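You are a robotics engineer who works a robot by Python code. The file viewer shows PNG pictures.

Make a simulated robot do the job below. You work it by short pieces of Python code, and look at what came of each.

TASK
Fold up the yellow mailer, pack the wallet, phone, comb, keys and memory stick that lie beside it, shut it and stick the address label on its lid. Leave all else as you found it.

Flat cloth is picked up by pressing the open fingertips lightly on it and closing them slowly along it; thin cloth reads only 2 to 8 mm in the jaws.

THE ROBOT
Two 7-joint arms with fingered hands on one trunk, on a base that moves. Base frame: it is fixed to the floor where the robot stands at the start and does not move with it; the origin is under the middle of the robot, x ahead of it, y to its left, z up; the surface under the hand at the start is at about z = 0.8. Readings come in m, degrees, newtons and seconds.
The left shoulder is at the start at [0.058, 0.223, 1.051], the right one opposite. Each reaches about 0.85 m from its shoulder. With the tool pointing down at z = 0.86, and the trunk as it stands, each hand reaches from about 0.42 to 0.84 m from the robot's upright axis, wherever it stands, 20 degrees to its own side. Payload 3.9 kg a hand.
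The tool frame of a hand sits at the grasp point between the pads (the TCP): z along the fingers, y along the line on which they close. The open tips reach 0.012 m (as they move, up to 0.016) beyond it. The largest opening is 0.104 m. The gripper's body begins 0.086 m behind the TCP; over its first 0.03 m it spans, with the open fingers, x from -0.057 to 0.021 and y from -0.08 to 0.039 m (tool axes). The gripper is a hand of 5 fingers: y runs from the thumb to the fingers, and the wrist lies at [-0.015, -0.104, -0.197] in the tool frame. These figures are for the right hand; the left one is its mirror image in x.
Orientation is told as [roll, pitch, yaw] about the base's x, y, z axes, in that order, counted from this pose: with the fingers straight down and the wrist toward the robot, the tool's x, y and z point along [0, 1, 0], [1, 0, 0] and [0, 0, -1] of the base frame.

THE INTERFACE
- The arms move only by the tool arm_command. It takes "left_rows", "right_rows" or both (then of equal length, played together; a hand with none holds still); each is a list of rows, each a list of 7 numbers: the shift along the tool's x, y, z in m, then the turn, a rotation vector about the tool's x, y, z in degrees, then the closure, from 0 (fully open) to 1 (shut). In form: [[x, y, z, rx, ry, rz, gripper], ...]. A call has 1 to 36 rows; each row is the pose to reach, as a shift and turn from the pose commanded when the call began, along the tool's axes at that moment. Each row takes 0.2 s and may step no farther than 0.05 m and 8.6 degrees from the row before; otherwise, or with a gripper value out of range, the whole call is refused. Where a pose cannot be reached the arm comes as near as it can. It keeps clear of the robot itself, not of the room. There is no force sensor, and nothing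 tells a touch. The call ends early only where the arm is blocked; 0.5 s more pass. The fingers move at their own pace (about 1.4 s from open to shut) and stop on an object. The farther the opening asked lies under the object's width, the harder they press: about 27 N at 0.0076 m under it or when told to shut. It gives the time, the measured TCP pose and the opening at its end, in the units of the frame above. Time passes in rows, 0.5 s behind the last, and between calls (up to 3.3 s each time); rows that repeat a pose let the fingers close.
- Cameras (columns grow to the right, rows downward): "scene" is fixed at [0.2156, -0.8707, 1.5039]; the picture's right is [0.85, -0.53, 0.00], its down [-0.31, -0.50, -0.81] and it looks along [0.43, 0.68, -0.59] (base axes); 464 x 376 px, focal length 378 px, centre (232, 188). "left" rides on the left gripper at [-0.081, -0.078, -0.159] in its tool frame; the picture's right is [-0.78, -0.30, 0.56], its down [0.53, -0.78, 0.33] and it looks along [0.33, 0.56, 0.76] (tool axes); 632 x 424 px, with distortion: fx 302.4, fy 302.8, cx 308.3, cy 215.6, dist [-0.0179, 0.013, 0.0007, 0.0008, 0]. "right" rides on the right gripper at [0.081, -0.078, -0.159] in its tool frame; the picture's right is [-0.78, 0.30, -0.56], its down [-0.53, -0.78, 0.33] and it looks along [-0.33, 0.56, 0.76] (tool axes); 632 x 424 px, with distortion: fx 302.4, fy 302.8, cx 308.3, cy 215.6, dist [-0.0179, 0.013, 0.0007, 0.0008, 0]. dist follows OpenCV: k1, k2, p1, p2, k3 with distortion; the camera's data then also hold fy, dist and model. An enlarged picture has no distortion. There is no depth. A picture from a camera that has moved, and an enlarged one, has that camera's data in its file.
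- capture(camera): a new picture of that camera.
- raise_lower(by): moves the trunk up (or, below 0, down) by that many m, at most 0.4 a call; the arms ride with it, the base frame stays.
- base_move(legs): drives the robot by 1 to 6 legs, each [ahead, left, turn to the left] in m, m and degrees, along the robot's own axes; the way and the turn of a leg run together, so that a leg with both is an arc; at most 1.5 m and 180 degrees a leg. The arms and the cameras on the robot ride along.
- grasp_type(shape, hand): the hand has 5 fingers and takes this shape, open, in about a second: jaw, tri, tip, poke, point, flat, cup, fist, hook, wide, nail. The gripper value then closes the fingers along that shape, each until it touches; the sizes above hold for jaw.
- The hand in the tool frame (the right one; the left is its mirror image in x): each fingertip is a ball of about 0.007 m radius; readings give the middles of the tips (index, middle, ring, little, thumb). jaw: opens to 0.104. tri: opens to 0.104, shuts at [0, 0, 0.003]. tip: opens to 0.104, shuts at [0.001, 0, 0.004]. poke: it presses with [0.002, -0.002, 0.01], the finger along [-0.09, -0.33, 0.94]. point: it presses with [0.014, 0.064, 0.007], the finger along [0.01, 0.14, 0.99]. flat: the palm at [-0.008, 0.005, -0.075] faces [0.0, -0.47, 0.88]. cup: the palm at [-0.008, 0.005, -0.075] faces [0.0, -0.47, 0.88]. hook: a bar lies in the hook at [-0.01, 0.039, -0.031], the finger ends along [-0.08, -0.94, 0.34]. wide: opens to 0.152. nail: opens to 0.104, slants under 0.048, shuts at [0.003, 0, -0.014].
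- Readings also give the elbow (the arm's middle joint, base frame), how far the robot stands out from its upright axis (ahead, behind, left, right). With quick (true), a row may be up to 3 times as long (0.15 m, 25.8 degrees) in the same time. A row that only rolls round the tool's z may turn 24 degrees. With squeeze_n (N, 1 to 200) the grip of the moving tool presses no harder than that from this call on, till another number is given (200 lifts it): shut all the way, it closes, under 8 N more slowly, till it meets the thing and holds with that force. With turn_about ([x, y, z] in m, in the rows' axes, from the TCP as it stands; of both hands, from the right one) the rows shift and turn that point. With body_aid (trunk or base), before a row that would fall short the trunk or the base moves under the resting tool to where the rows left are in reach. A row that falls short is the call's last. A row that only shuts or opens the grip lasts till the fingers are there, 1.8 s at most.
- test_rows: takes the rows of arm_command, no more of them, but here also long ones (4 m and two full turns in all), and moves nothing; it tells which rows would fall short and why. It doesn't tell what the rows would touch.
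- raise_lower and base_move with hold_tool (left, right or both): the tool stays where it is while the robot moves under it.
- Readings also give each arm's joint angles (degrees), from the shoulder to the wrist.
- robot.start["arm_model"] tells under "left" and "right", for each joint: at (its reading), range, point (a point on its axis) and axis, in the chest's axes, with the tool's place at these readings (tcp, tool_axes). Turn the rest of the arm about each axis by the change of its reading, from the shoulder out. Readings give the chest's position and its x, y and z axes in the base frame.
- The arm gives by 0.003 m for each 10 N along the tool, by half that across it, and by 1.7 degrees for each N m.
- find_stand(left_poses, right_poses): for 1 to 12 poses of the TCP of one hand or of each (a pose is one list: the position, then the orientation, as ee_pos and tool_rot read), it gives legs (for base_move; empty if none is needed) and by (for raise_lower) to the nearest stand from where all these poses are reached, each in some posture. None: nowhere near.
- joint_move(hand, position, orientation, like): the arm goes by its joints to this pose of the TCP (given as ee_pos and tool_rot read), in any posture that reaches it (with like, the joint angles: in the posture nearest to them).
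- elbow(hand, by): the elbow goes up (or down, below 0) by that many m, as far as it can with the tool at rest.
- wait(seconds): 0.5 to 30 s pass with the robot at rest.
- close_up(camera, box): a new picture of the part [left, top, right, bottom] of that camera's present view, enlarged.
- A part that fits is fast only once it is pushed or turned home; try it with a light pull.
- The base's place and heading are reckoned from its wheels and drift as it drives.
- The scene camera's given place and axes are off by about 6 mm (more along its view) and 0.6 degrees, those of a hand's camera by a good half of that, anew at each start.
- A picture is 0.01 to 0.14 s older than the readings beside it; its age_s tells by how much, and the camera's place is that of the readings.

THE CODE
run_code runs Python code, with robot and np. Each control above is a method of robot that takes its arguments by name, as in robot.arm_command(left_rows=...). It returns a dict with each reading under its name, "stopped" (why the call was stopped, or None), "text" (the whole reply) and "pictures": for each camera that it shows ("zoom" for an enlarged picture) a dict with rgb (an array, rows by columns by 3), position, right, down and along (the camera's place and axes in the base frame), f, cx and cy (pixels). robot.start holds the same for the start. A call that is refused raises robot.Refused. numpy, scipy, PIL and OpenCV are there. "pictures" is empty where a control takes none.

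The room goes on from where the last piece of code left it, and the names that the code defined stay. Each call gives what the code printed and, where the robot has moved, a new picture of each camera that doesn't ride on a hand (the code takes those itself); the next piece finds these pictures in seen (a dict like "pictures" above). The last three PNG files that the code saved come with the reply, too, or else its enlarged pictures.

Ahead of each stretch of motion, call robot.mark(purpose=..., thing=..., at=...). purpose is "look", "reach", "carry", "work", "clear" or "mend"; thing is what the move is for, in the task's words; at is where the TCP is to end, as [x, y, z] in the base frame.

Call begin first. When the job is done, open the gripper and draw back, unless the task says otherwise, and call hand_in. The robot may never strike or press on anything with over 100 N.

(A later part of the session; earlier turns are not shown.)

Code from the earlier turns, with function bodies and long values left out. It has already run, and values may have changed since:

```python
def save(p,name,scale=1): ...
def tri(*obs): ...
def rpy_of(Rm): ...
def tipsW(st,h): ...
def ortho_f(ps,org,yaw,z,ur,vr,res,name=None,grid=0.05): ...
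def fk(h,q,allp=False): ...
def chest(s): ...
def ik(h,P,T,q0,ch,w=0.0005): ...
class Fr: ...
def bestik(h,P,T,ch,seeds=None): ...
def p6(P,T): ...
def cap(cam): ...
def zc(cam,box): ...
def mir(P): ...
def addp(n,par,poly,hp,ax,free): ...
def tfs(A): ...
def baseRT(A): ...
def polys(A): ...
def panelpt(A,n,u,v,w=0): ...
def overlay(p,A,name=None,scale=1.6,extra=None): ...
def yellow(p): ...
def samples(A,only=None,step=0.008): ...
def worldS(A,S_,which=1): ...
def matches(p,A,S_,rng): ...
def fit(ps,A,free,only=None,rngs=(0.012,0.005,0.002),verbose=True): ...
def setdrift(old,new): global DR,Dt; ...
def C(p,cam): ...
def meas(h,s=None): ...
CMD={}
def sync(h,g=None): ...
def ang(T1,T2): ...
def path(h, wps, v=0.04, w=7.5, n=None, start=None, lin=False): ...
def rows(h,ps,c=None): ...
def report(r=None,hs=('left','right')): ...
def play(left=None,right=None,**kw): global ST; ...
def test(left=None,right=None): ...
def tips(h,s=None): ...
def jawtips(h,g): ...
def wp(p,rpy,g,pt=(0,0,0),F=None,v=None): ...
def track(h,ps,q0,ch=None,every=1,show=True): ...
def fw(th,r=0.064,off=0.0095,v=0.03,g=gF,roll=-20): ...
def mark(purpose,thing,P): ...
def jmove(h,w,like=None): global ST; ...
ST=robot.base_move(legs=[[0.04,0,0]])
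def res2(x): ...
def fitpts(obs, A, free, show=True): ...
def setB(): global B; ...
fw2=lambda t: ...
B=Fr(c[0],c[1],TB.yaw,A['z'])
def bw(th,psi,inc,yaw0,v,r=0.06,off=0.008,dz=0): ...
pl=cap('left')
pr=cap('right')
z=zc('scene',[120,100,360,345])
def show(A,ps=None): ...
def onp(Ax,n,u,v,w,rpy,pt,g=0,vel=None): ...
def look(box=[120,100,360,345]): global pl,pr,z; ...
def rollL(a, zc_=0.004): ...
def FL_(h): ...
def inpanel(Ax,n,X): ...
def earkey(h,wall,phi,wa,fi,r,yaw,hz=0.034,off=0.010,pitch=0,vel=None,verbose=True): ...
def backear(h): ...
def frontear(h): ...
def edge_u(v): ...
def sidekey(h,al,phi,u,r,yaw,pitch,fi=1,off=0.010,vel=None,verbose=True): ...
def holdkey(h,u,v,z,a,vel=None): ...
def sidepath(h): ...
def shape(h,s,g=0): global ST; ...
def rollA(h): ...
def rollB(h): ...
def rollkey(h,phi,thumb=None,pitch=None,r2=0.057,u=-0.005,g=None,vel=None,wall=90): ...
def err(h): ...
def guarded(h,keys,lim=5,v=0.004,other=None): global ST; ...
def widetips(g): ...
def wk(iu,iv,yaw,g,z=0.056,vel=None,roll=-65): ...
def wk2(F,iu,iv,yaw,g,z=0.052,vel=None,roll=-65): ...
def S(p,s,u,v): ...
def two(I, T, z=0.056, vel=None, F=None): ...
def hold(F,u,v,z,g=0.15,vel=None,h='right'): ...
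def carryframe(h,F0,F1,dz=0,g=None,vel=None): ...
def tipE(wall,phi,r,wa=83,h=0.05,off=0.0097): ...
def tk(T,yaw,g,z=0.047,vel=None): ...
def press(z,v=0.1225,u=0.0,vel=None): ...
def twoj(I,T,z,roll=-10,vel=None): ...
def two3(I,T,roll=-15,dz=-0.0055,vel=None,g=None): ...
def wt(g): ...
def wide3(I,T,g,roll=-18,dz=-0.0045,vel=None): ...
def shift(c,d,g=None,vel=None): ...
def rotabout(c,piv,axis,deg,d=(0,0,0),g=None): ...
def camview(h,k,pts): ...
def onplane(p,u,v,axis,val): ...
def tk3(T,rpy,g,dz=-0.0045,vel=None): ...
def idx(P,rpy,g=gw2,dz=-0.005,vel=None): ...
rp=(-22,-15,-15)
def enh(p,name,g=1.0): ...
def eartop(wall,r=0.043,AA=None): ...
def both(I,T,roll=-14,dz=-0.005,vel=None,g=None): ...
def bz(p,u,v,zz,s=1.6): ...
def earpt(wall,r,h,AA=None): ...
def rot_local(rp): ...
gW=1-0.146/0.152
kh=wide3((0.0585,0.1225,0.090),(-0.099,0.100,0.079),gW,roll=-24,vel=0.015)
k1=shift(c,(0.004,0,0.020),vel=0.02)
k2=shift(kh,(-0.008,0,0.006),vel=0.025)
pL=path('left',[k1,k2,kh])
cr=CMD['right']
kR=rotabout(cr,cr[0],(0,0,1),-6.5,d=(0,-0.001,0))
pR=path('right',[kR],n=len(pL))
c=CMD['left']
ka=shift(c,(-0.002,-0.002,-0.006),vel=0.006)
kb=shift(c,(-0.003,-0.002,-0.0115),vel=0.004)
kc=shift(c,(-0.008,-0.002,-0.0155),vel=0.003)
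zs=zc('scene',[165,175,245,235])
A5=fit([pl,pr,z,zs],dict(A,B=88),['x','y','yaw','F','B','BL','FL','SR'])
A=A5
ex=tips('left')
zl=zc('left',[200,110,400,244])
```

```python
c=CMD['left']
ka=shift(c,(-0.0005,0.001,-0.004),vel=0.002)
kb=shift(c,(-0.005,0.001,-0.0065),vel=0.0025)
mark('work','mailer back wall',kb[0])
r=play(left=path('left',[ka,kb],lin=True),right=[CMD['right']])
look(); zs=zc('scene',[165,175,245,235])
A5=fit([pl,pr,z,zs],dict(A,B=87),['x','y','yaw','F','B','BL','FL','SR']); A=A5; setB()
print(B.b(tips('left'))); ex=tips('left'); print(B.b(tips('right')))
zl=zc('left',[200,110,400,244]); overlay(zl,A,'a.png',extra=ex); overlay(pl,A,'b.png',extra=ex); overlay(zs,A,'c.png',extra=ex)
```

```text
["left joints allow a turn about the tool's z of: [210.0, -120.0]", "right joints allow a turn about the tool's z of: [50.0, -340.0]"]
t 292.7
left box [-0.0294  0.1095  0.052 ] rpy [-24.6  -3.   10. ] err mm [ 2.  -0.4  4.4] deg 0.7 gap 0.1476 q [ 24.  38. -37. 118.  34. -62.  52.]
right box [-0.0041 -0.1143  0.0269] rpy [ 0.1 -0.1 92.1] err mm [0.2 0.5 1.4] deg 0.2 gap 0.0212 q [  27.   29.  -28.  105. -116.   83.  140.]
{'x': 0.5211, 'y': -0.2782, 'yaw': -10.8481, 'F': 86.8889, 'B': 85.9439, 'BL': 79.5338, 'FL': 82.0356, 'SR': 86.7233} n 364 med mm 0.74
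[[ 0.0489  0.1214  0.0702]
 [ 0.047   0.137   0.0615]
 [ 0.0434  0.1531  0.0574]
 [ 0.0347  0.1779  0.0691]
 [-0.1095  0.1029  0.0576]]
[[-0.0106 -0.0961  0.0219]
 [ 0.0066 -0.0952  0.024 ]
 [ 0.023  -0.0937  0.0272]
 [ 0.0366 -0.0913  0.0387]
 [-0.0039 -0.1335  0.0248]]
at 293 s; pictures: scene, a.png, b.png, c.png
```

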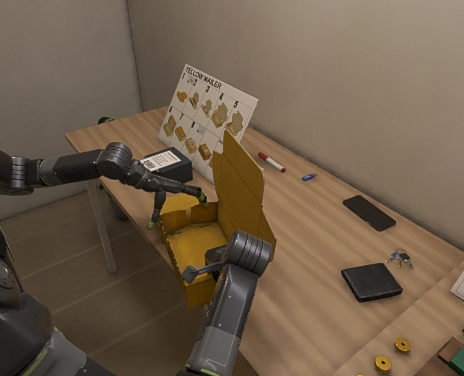

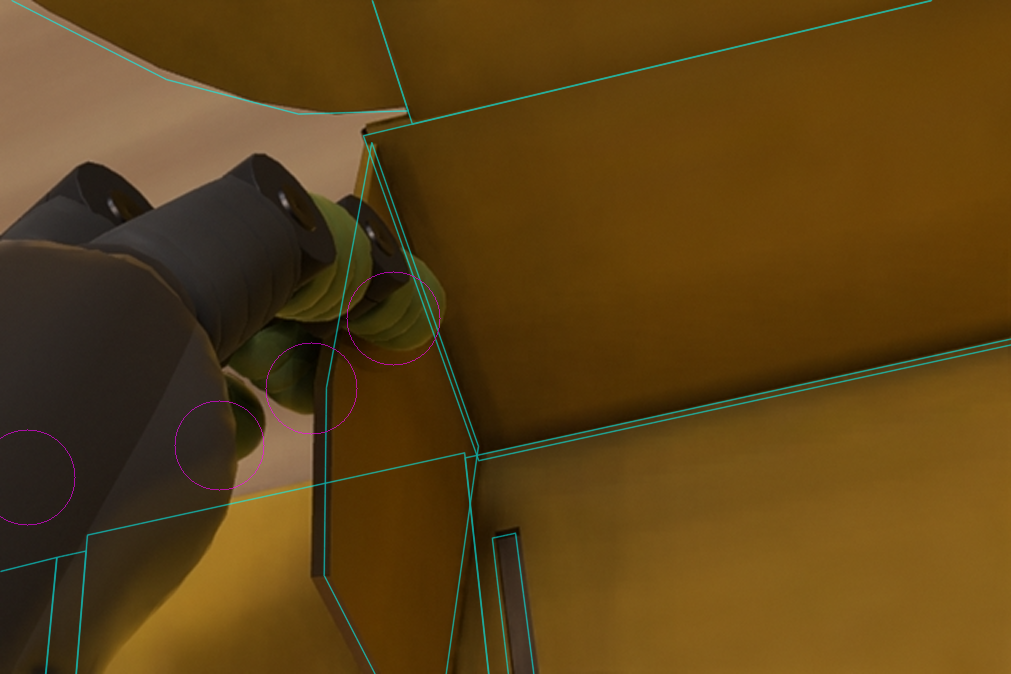

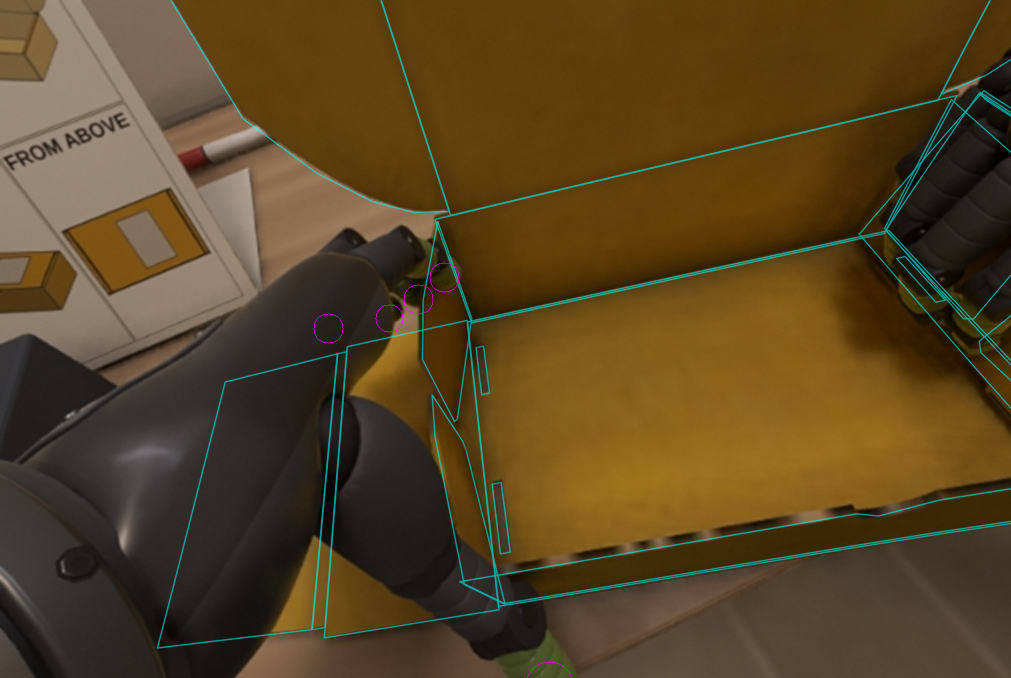

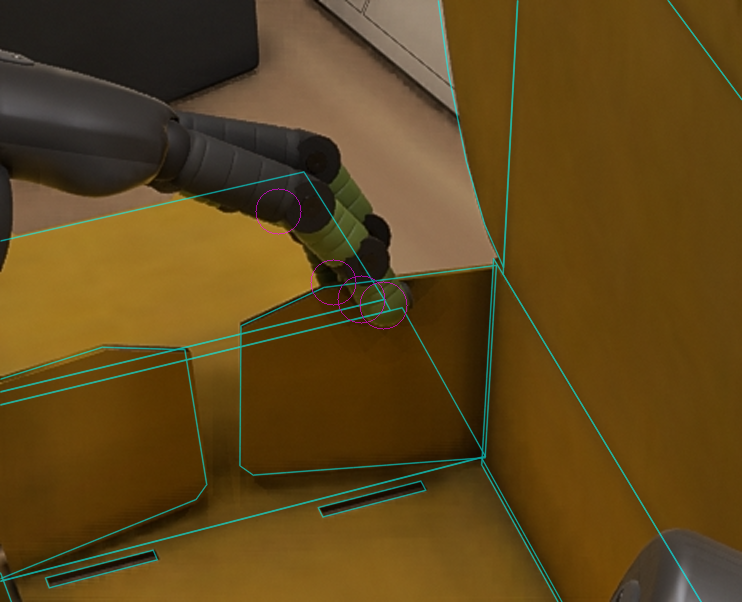

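```python
c=CMD['left']; It=c[0]+wt(c[2])[0]@c[1].T
kb=rotabout(c,It,(0,1,0),-3.2,d=(-0.0048,0.0,-0.003))+(0.002,)
mark('work','mailer front and back walls',kb[0])
r=play(left=path('left',[kb],lin=True),right=[CMD['right']])
look(); zs=zc('scene',[165,175,245,235])
A5=fit([pl,pr,z,zs],dict(A,B=88,F=89),['x','y','yaw','F','B','BL','FL','SR']); A=A5; setB()
print(B.b(tips('left'))); ex=tips('left'); print(B.b(tips('right')))
zl=zc('left',[200,110,400,244]); overlay(zl,A,'a.png',extra=ex); overlay(pl,A,'b.png',extra=ex)
zb=zc('right',[185,135,265,205]); save(zb,'c.png')
```

```text
["left joints allow a turn about the tool's z of: [40.0, -70.0]", "right joints allow a turn about the tool's z of: [50.0, -340.0]"]
t 294.3
left box [-0.0343  0.1104  0.0461] rpy [-25.2  -6.5  10. ] err mm [1.1 0.4 5.8] deg 0.9 gap 0.1466 q [ 20.  40. -37. 119.  30. -57.  52.]
right box [-0.0038 -0.1143  0.0269] rpy [ 0.2 -0.1 92.1] err mm [0.6 0.4 1.4] deg 0.2 gap 0.021 q [  27.   29.  -28.  105. -116.   83.  140.]
{'x': 0.5212, 'y': -0.2781, 'yaw': -10.831, 'F': 86.0156, 'B': 90.5315, 'BL': 74.4302, 'FL': 82.3524, 'SR': 86.9373} n 320 med mm 0.66
[[ 0.0421  0.1232  0.0678]
 [ 0.0415  0.1377  0.0605]
 [ 0.0382  0.1538  0.056 ]
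 [ 0.0289  0.1786  0.0672]
 [-0.1152  0.1012  0.0477]]
[[-0.0103 -0.0964  0.022 ]
 [ 0.0068 -0.0954  0.024 ]
 [ 0.0233 -0.0939  0.0271]
 [ 0.0369 -0.0915  0.0386]
 [-0.0036 -0.1338  0.0248]]
at 294 s; pictures: scene, a.png, b.png, c.png
```

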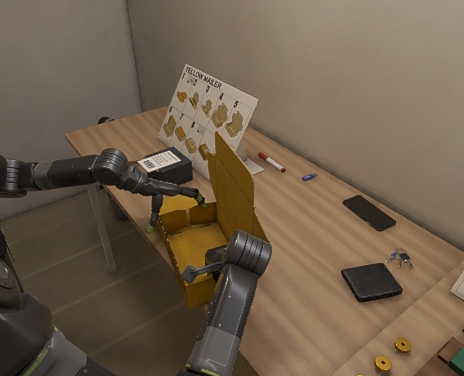

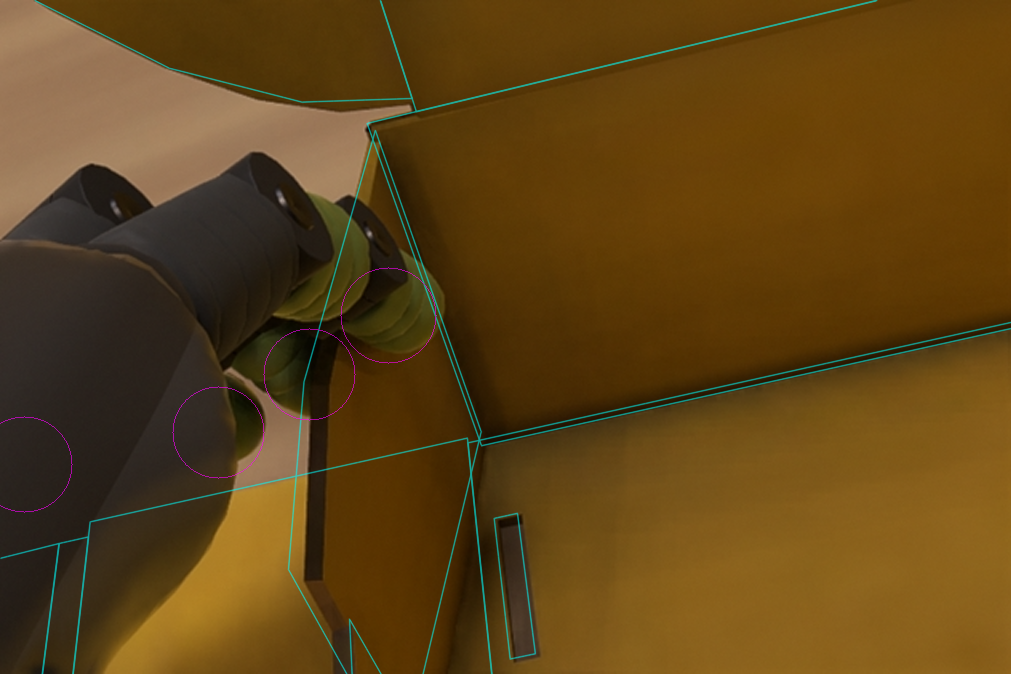

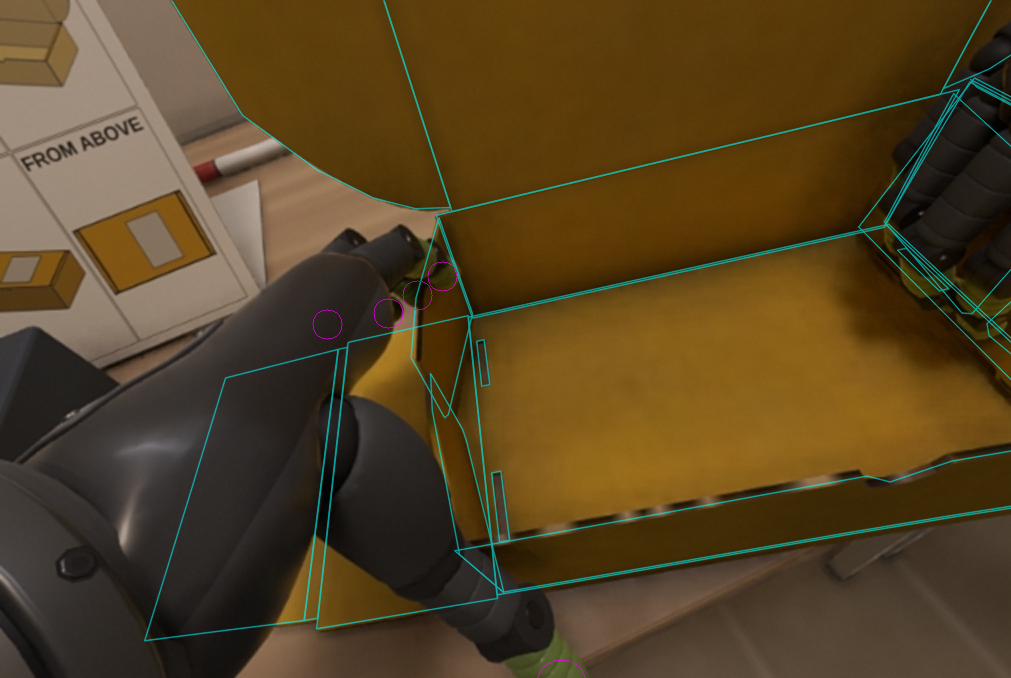

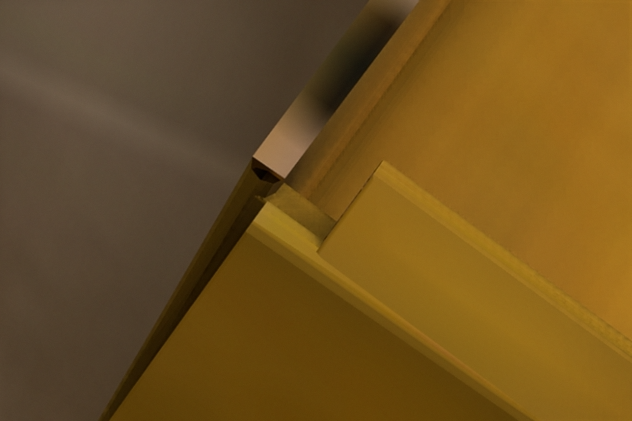

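```python
c=CMD['left']; It=c[0]+wt(c[2])[0]@c[1].T
kb=rotabout(c,It,(0,1,0),-1.0,d=(0.0,0.0,0.0))
cr=CMD['right']; yw=rpy_of(B.R.T@cr[1])[2]; print(B.b(cr[0]),yw)
ka=wp((-0.005,-0.1185,0.026),(0,0,91),cr[2]); kb2=wp((-0.005,-0.1215,0.026),(0,0,90.5),0.865); kc=wp((-0.005,-0.1238,0.0255),(0,0,90.5),1.0)
pR=[ka,kb2,kb2,kc,kc,kc]
mark('work','mailer right roll-over',kc[0])
r=play(left=[kb],right=pR,squeeze_n=14)
look(); zs=zc('scene',[165,175,245,235])
A5=fit([pl,pr,z,zs],dict(A,B=90,F=89,SR=90),['x','y','yaw','F','B','BL','FL','SR']); A=A5; setB()
print(B.b(tips('left'))); ex=tips('left'); print(B.b(tips('right')))
zl=zc('left',[520,40,632,280]); enh(zl,'a.png',0.7); overlay(pl,A,'b.png',extra=ex)
zb=zc('right',[185,125,275,205]); save(zb,'c.png')
```

```text
[-0.0044 -0.1147  0.0255] 92.19034062011953
["left joints allow a turn about the tool's z of: [40.0, -70.0]", "right joints allow a turn about the tool's z of: [40.0, -340.0]"]
t 295.9
left box [-0.0342  0.1107  0.0457] rpy [-25.5  -7.4   9.9] err mm [0.9 0.8 6.8] deg 1.0 gap 0.1448 q [ 19.  40. -36. 119.  30. -56.  52.]
right box [-0.0035 -0.1236  0.0266] rpy [ 0.1 -0.2 90.2] err mm [1.5 0.2 1.1] deg 0.3 gap 0.0141 q [  26.   30.  -27.  106. -116.   82.  141.]
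{'x': 0.5221, 'y': -0.2771, 'yaw': -10.6264, 'F': 86.3194, 'B': 90.7552, 'BL': 75.452, 'FL': 82.1067, 'SR': 88.3124} n 339 med mm 0.59
[[ 0.0388  0.1216  0.0669]
 [ 0.0392  0.1375  0.0595]
 [ 0.0334  0.15    0.0517]
 [ 0.0221  0.1718  0.0614]
 [-0.1154  0.1008  0.0462]]
[[-0.0107 -0.1129  0.0238]
 [ 0.0065 -0.1118  0.0254]
 [ 0.0237 -0.1131  0.0265]
 [ 0.0375 -0.1116  0.0387]
 [-0.0056 -0.1326  0.0253]]
at 296 s; pictures: scene, a.png, b.png, c.png
```

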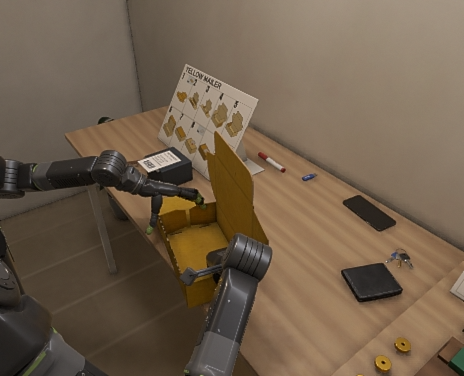

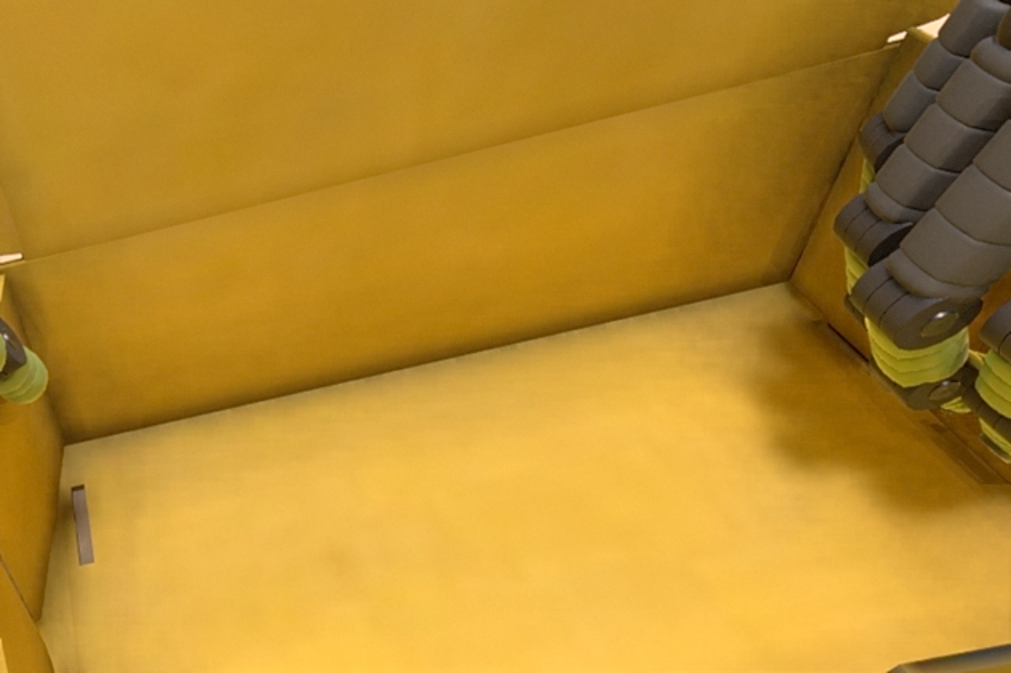

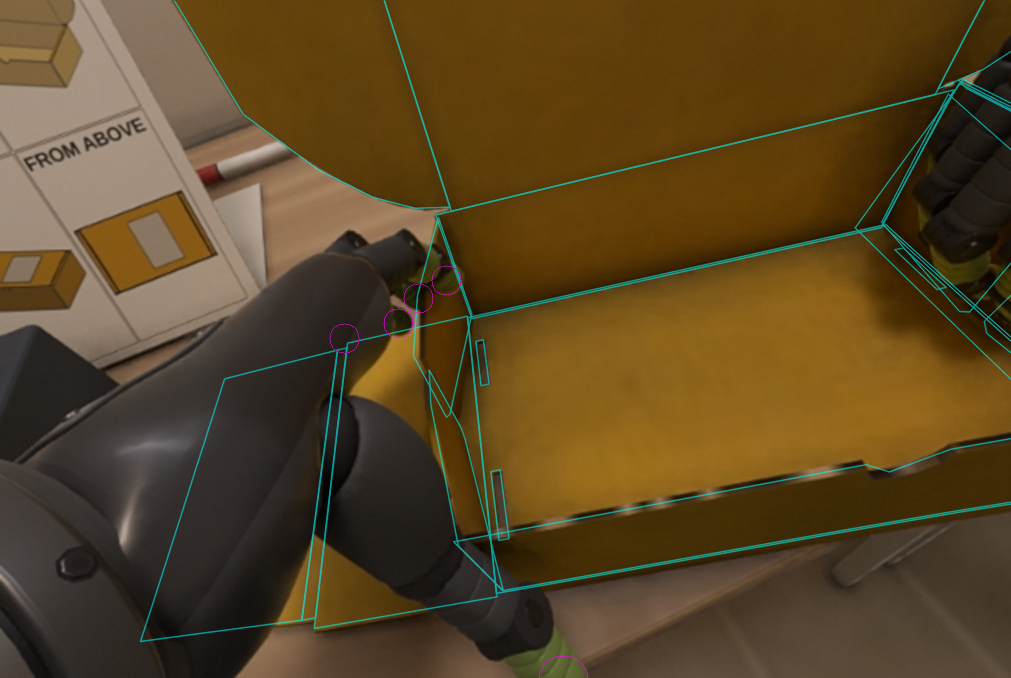

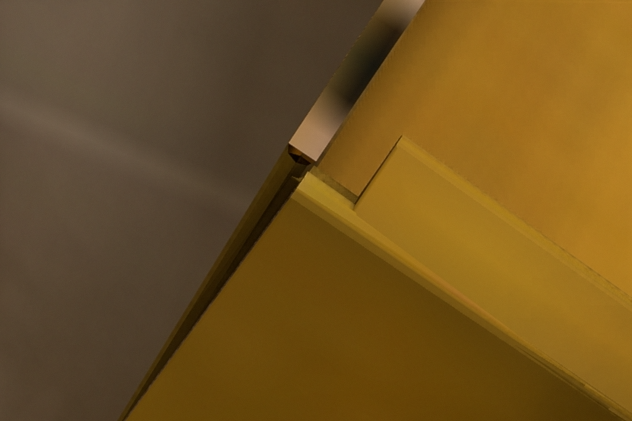

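```python
zl=zc('left',[540,125,610,190]); enh(zl,'a.png',0.7)
zb=zc('right',[222,140,267,175]); save(zb,'b.png'); print(zb['f'],B.b(zb['position']))
zs=zc('scene',[175,262,225,312]); enh(zs,'c.png',0.8)
print(ST['right_fingertips'])
```

```text
3623.1 [-0.0852 -0.1993  0.1805]
[[0.006, 0.0118, 0.0029], [-0.0112, 0.0129, 0.0012], [-0.0284, 0.0116, 0.0001], [-0.0422, 0.0131, -0.0121], [0.0009, -0.0079, 0.0013]]
at 296 s; pictures: a.png, b.png, c.png
```

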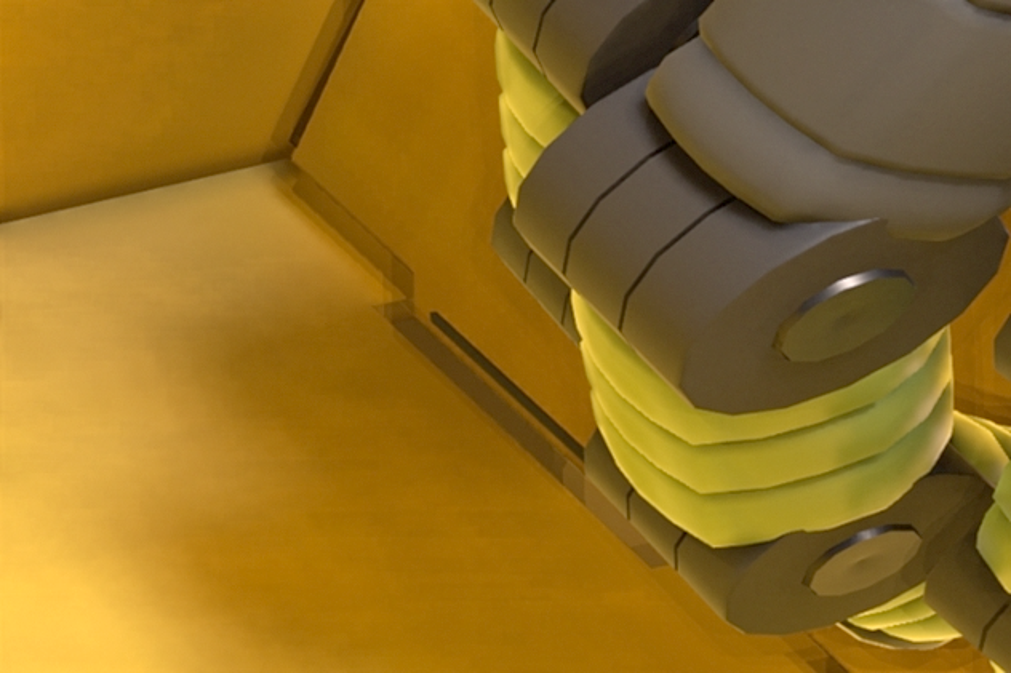

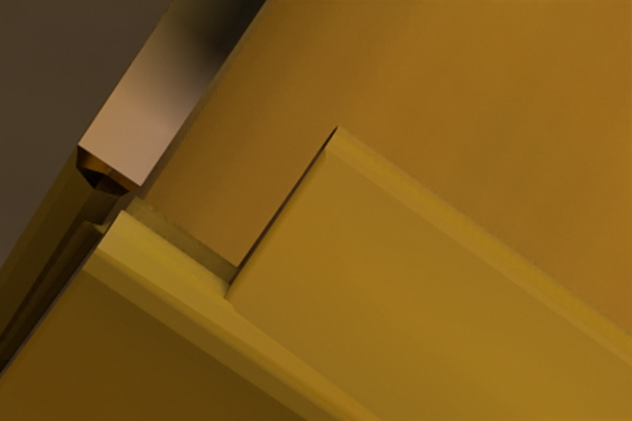

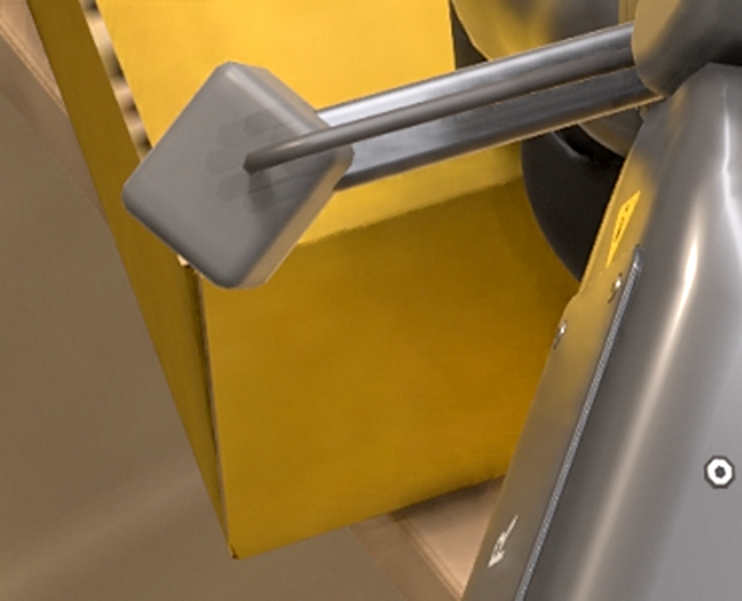

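```python
c=CMD['left']
k1=shift(c,(-0.001,-0.004,0.030),vel=0.02)
k2=wp((-0.050,0.06,0.112),(-24,-10,3),0.35,v=0.04)
k3=idx((-0.058,-0.095,0.105),rp,vel=0.04)
k4=idx((-0.056,-0.120,0.097),rp,vel=0.02)
p=path('left',[k1,k2,k3,k4]); test(left=p)
for k in p:
    t=wt(k[2]); print(np.round(B.b(k[0]+np.array([t[0],t[0]+[0.034,0,-0.003],t[1]])@k[1].T),3).tolist())
```

```text
9 rows: every row is in reach
left fingertips at the last pose, as now bent (base frame): [[0.49, -0.4, 0.929], [0.5, -0.386, 0.923], [0.504, -0.373, 0.915], [0.505, -0.349, 0.924], [0.356, -0.329, 0.886]]
[[0.04, 0.12, 0.079], [0.036, 0.152, 0.067], [-0.115, 0.098, 0.056]]
[[0.035, 0.11, 0.096], [0.031, 0.142, 0.085], [-0.112, 0.093, 0.073]]
[[0.018, 0.08, 0.116], [0.017, 0.112, 0.104], [-0.106, 0.074, 0.092]]
[[-0.0, 0.046, 0.121], [0.001, 0.079, 0.11], [-0.104, 0.049, 0.098]]
[[-0.019, 0.005, 0.117], [-0.015, 0.038, 0.107], [-0.105, 0.016, 0.096]]
[[-0.037, -0.039, 0.111], [-0.031, -0.007, 0.101], [-0.107, -0.024, 0.091]]
[[-0.053, -0.078, 0.104], [-0.044, -0.046, 0.094], [-0.105, -0.061, 0.087]]
[[-0.058, -0.103, 0.098], [-0.047, -0.072, 0.088], [-0.101, -0.086, 0.082]]
[[-0.057, -0.119, 0.092], [-0.046, -0.088, 0.082], [-0.099, -0.102, 0.076]]
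at 296 s; pictures: scene
```

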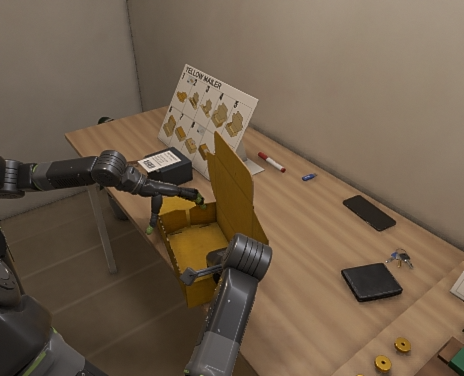

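```python
k2=wp((-0.052,0.06,0.112),(-24,-10,3),0.40,v=0.03)
k3=idx((-0.060,-0.095,0.105),rp,vel=0.03)
p=path('left',[k1,k2,k3,k4])
mark('reach','mailer right roll-over rim',k4[0])
r=play(left=p,right=[CMD['right']])
look(); A5=fit([pl,pr,z],A,['x','y','yaw','F','B','SR']); A=A5; setB()
print(B.b(tips('left')))
za=zc('left',[318,255,358,285]); save(za,'a.png')
zb=zc('right',[222,140,267,175]); save(zb,'b.png')
zd=zc('left',[280,220,380,340]); save(zd,'c.png')
```

```text
["left joints allow a turn about the tool's z of: [240.0, -50.0]", "right joints allow a turn about the tool's z of: [40.0, -180.0]"]
t 299.3
left box [-0.0797 -0.1077  0.09  ] rpy [-22.3 -16.  -15. ] err mm [-1.9 -0.6  3.7] deg 1.0 gap 0.0367 q [ 26.  19. -56. 125.  17. -64.  46.]
right box [-0.0052 -0.1251  0.0277] rpy [ 0.1 -0.3 89.9] err mm [ 1.  -0.2  2.2] deg 0.5 gap 0.0107 q [  26.   30.  -27.  106. -116.   82.  141.]
{'x': 0.5262, 'y': -0.2797, 'yaw': -13.2023, 'F': 88.3918, 'B': 90.4705, 'SR': 86.5276} n 230 med mm 0.54
[[-0.0584 -0.1212  0.0956]
 [-0.0533 -0.1057  0.0901]
 [-0.0467 -0.0897  0.0874]
 [-0.0419 -0.072   0.0927]
 [-0.1025 -0.1054  0.0811]]
at 299 s; pictures: scene, a.png, b.png, c.png
```

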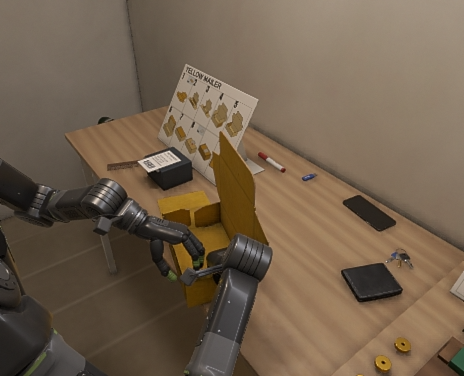

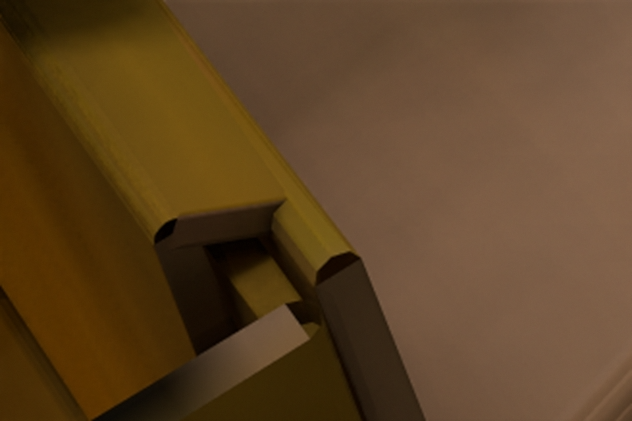

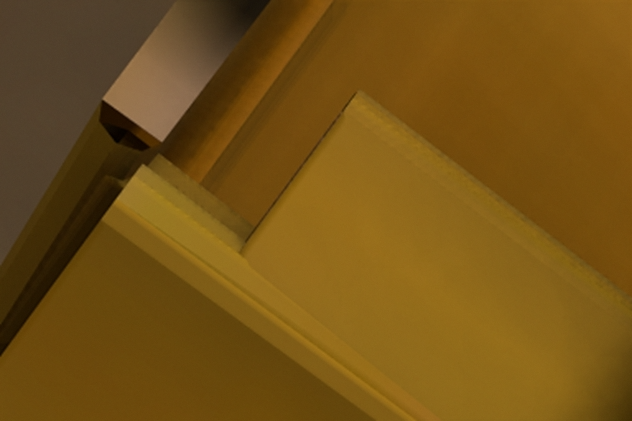

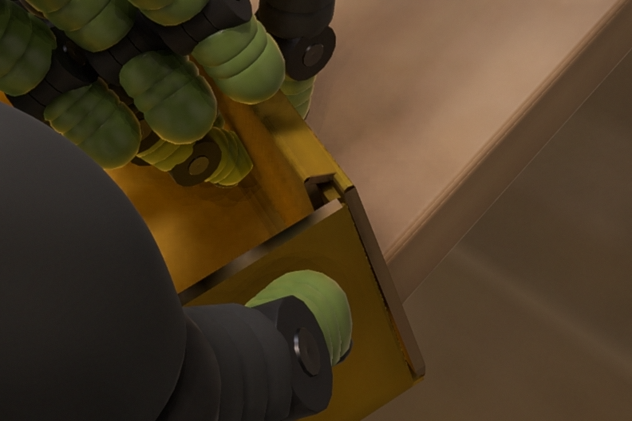

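```python
X,e=tri((za,168,228),(zb,357,92)); Xc=B.b(X); print(Xc,e)
ti=B.b(tips('left'))[0]; dv_=Xc[1]-0.0005-ti[1]; print(dv_)
c=CMD['left']
ka=shift(c,(0.002,dv_,-0.003),vel=0.005); kb=shift(c,(0.002,dv_+0.001,-0.017),vel=0.004)
mark('work','mailer right roll-over rim',kb[0])
r=play(left=path('left',[ka,kb],lin=True),right=[CMD['right']])
print(B.b(tips('left')))
za=zc('left',[318,248,358,278]); save(za,'a.png')
zb=zc('right',[222,140,267,175]); save(zb,'b.png')
zd=zc('left',[280,220,380,340]); save(zd,'c.png')
```

```text
[-0.0757 -0.1199  0.0831] [0.0004, 0.0004]
0.0008039325467050218
["left joints allow a turn about the tool's z of: [50.0, -60.0]", "right joints allow a turn about the tool's z of: [40.0, -190.0]"]
t 300.8
left box [-0.0742 -0.107   0.0821] rpy [-22.6 -16.6 -12.3] err mm [ 1.2  0.1 12.8] deg 1.7 gap 0.0377 q [ 25.  20. -56. 123.  16. -61.  45.]
right box [-0.0042 -0.1237  0.0273] rpy [ 0.1 -0.2 92.5] err mm [ 0.9 -0.2  1.8] deg 0.4 gap 0.0102 q [  26.   30.  -27.  106. -116.   82.  141.]
[[-0.0522 -0.1191  0.0877]
 [-0.0462 -0.1037  0.0827]
 [-0.0416 -0.0871  0.0797]
 [-0.0368 -0.0693  0.0848]
 [-0.0979 -0.1038  0.0721]]
at 301 s; pictures: scene, a.png, b.png, c.png
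```

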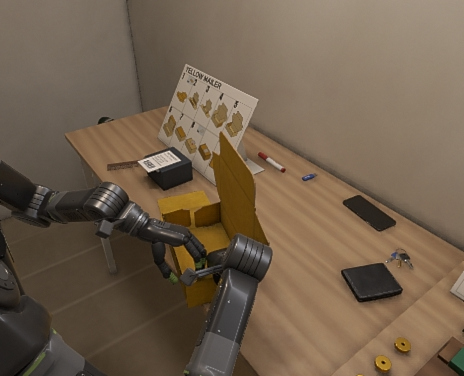

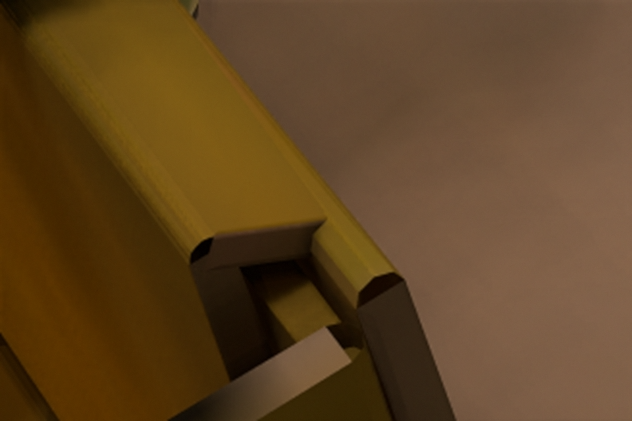

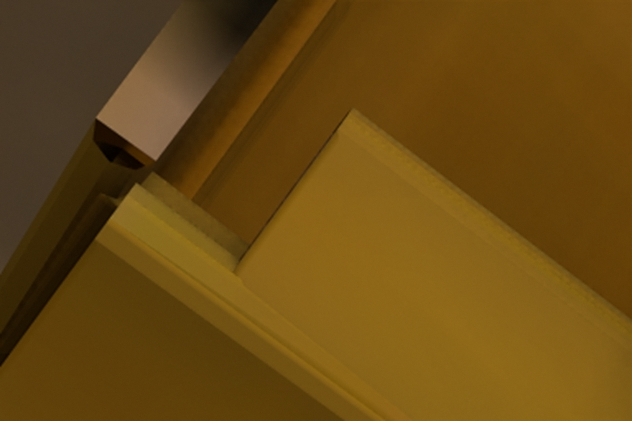

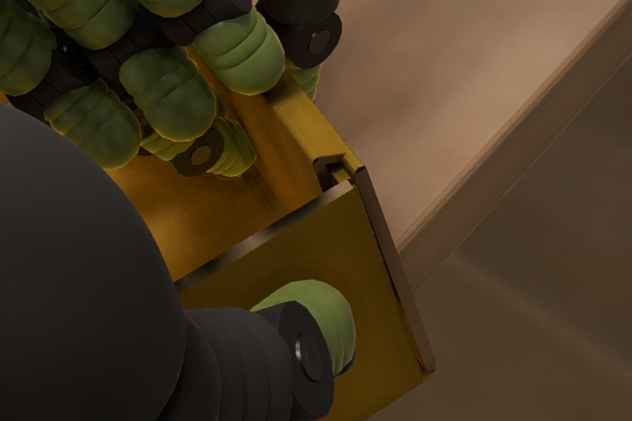

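```python
c=CMD['left']
kb=shift(c,(0,-0.0005,-0.010),vel=0.0035)
mark('work','mailer right roll-over rim',kb[0])
r=play(left=path('left',[kb],lin=True),right=[CMD['right']])
print(B.b(tips('left')))
za=zc('left',[318,248,358,278]); save(za,'a.png')
zb=zc('right',[222,140,267,175]); save(zb,'b.png')
zd=zc('left',[280,220,380,340]); save(zd,'c.png')
```

```text
["left joints allow a turn about the tool's z of: [50.0, -60.0]", "right joints allow a turn about the tool's z of: [40.0, -210.0]"]
t 301.9
left box [-0.0745 -0.1066  0.0809] rpy [-23.1 -17.8 -12.3] err mm [ 0.9  1.  21.6] deg 3.0 gap 0.0374 q [ 24.  20. -56. 123.  16. -59.  45.]
right box [-0.0043 -0.1236  0.0273] rpy [ 0.  -0.2 92.4] err mm [ 0.8 -0.2  1.8] deg 0.5 gap 0.01 q [  26.   30.  -27.  106. -116.   82.  141.]
[[-0.0514 -0.1197  0.0883]
 [-0.0467 -0.1035  0.0813]
 [-0.0418 -0.0868  0.0788]
 [-0.0371 -0.0691  0.0839]
 [-0.098  -0.1036  0.0705]]
at 302 s; pictures: scene, a.png, b.png, c.png
```

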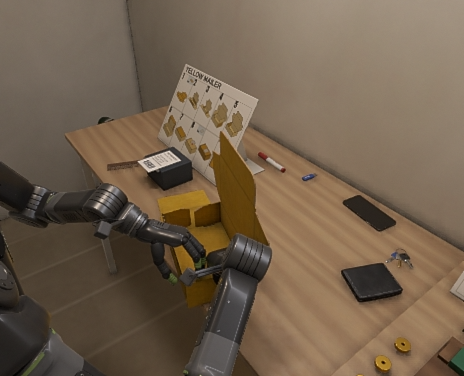

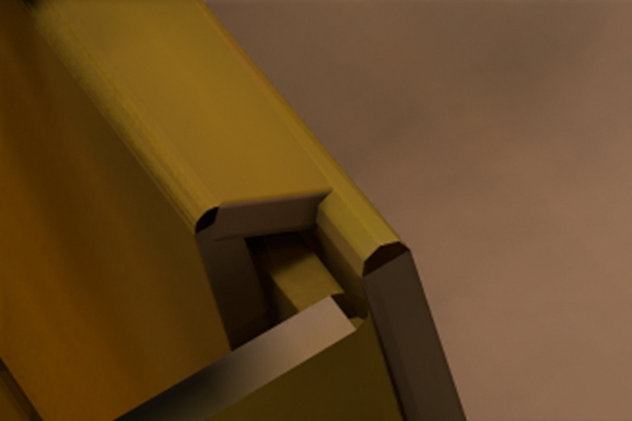

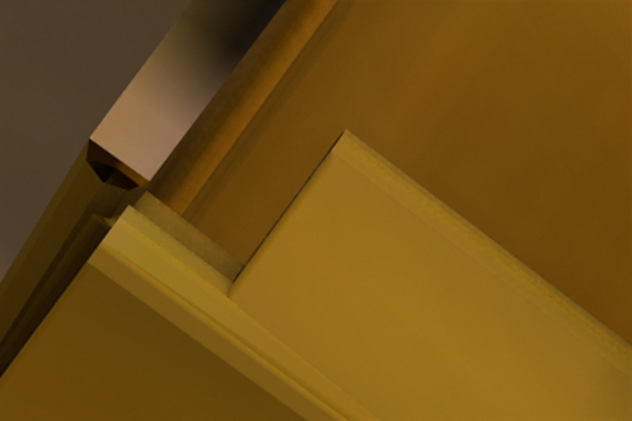

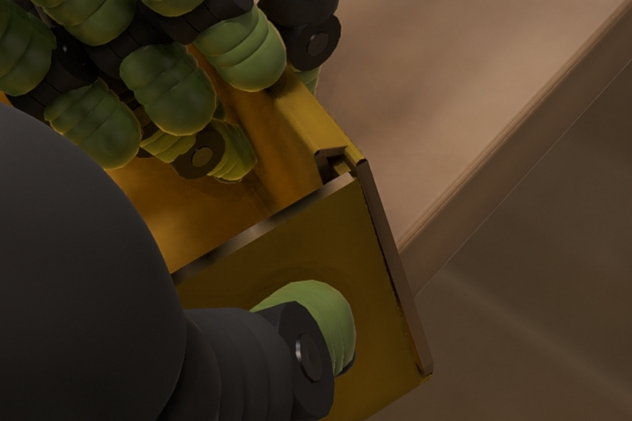

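```python
r=play(right=[CMD['right']]*2,squeeze_n=4)
print(B.b(tips('left'))); print(ST['right_fingertips'])
za=zc('left',[318,248,358,278]); save(za,'a.png')
zb=zc('right',[222,140,267,175]); save(zb,'b.png')
zd=zc('left',[280,220,380,340]); save(zd,'c.png')
```

```text
["right joints allow a turn about the tool's z of: [40.0, -210.0]"]
t 302.9
left box [-0.076  -0.1072  0.0804] rpy [-23.  -17.8 -12.3] err mm [-0.6  0.4 21.1] deg 3.0 gap 0.0368 q [ 24.  20. -56. 123.  16. -59.  45.]
right box [-0.0036 -0.123   0.0285] rpy [ 0.  -0.3 92.5] err mm [1.5 0.5 3. ] deg 0.5 gap 0.0089 q [  26.   30.  -27.  106. -116.   82.  141.]
[[-0.0532 -0.1186  0.087 ]
 [-0.0481 -0.1037  0.0809]
 [-0.0433 -0.0874  0.0784]
 [-0.0386 -0.0696  0.0834]
 [-0.0995 -0.1041  0.0699]]
[[0.0061, 0.0102, 0.0039], [-0.0115, 0.0119, 0.0031], [-0.0282, 0.011, 0.0014], [-0.042, 0.0105, -0.0116], [0.0001, -0.0103, 0.0029]]
at 304 s; pictures: scene, a.png, b.png, c.png
```

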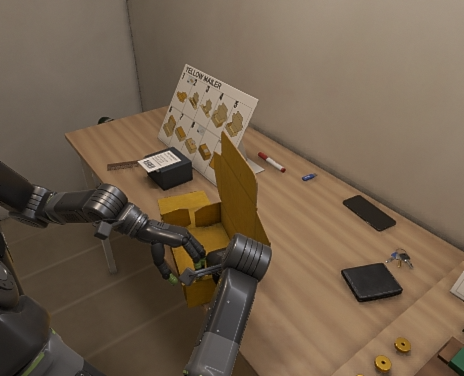

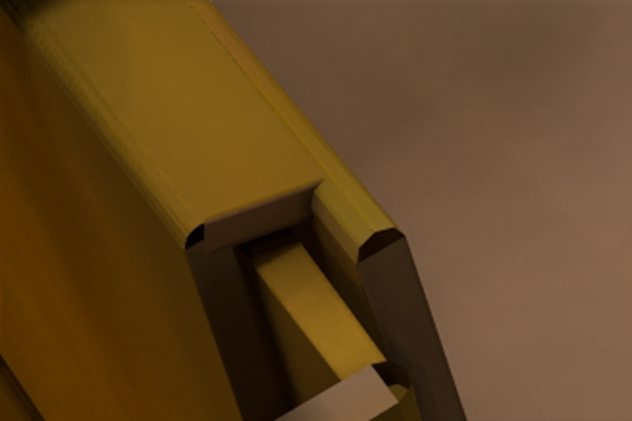

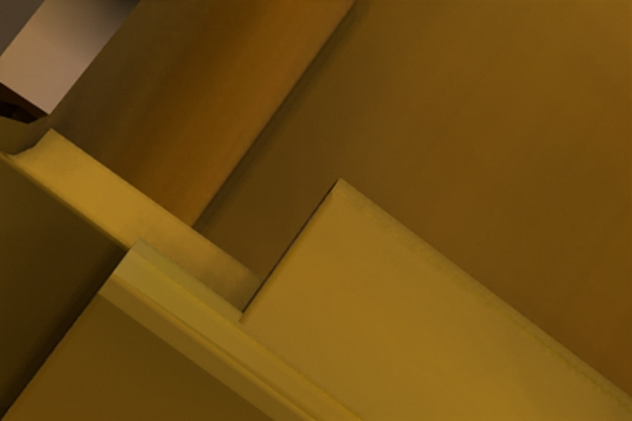

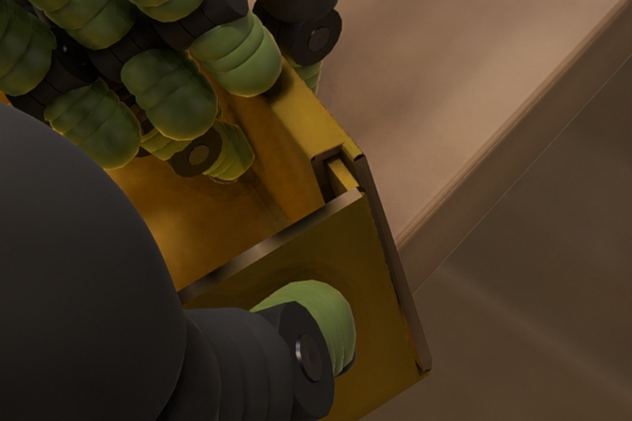

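```python
zd0=zc('left',[295,250,350,295]); enh(zd0,'c.png',0.8)
ST=robot.wait(seconds=4); report()
za=zc('left',[318,248,358,278]); save(za,'a.png')
zb=zc('right',[222,140,267,175]); save(zb,'b.png')
look(); A5=fit([pl,pr,z],dict(A,F=85,B=87),['x','y','yaw','F','B','SR'])
```

```text
left box [-0.0739 -0.1056  0.08  ] rpy [-23.1 -17.7 -12.3] err mm [ 1.5  2.  20.7] deg 2.9 gap 0.0367 q [ 24.  20. -56. 123.  16. -59.  45.]
right box [-0.0034 -0.1233  0.0287] rpy [ 0.1 -0.3 92.5] err mm [1.7 0.2 3.2] deg 0.5 gap 0.0082 q [  26.   30.  -27.  106. -116.   82.  141.]
{'x': 0.5268, 'y': -0.2831, 'yaw': -13.648, 'F': 84.4789, 'B': 89.805, 'SR': 89.9457} n 247 med mm 0.70
at 308 s; pictures: scene, c.png, a.png, b.png
```

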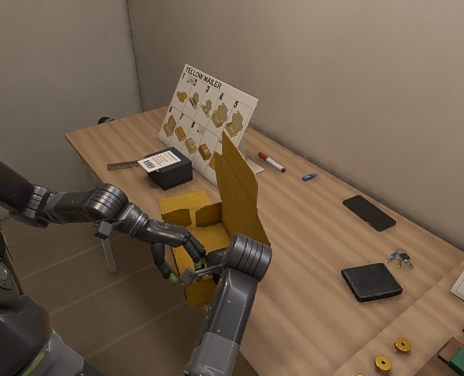

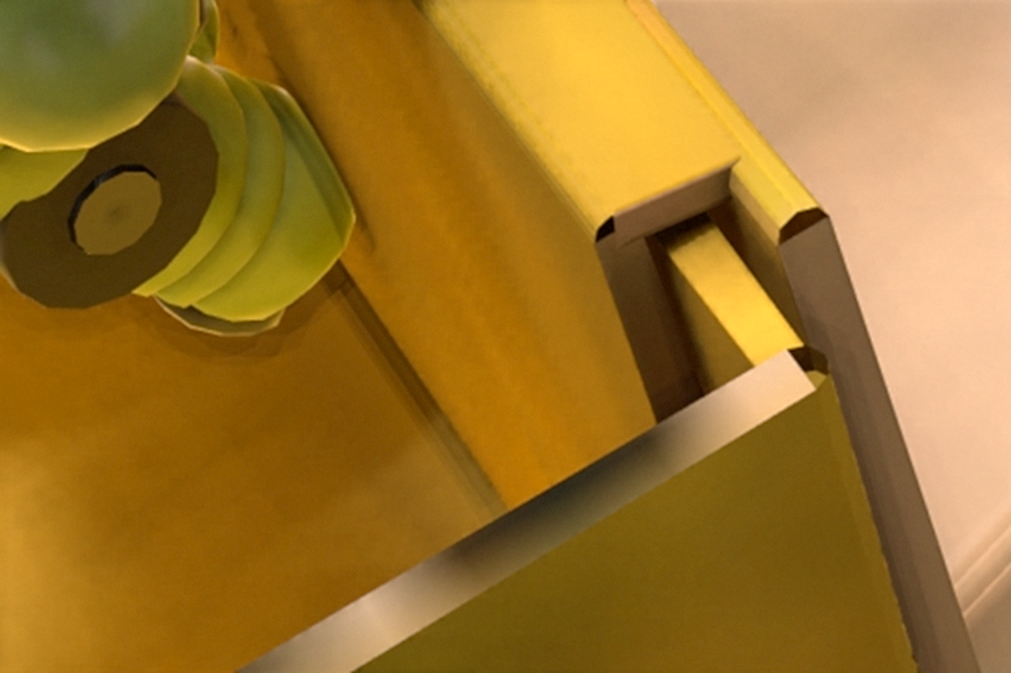

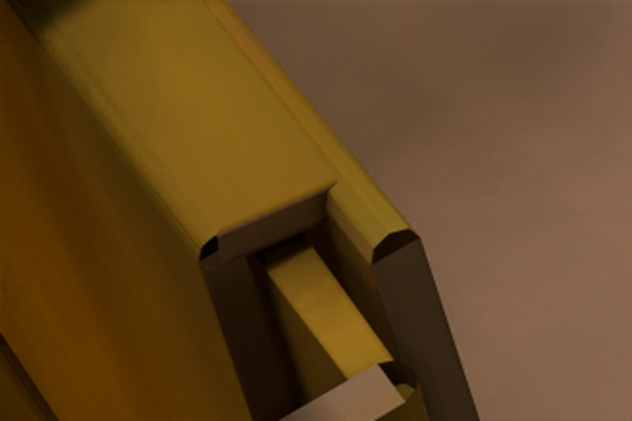

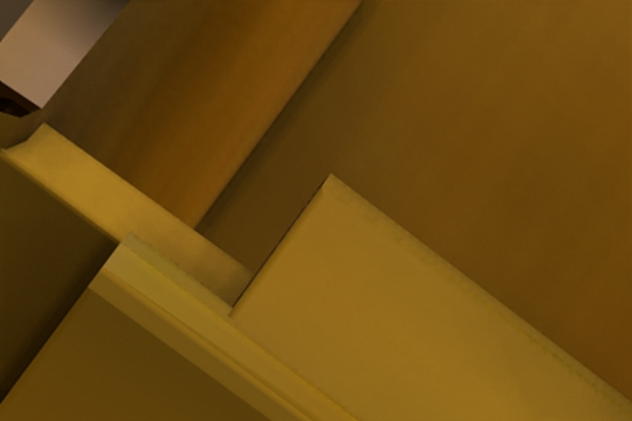

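```python
ST=robot.wait(seconds=7); report(); print(B.b(tips('left')))
za=zc('left',[318,248,358,278]); save(za,'a.png')
zb=zc('right',[222,140,267,175]); save(zb,'b.png')
zd0=zc('left',[295,250,350,295]); enh(zd0,'c.png',0.8)
```

```text
left box [-0.0738 -0.1058  0.0797] rpy [-23.1 -17.6 -12.3] err mm [ 1.6  1.7 20.4] deg 2.8 gap 0.0374 q [ 24.  20. -56. 123.  16. -59.  45.]
right box [-0.0034 -0.1234  0.0286] rpy [ 0.1 -0.4 92.5] err mm [1.7 0.1 3.1] deg 0.6 gap 0.0095 q [  25.   30.  -27.  106. -116.   82.  141.]
[[-0.0517 -0.1184  0.0855]
 [-0.0462 -0.1036  0.0805]
 [-0.0411 -0.0861  0.0775]
 [-0.0364 -0.0683  0.0826]
 [-0.0974 -0.1028  0.0693]]
at 315 s; pictures: scene, a.png, b.png, c.png
```

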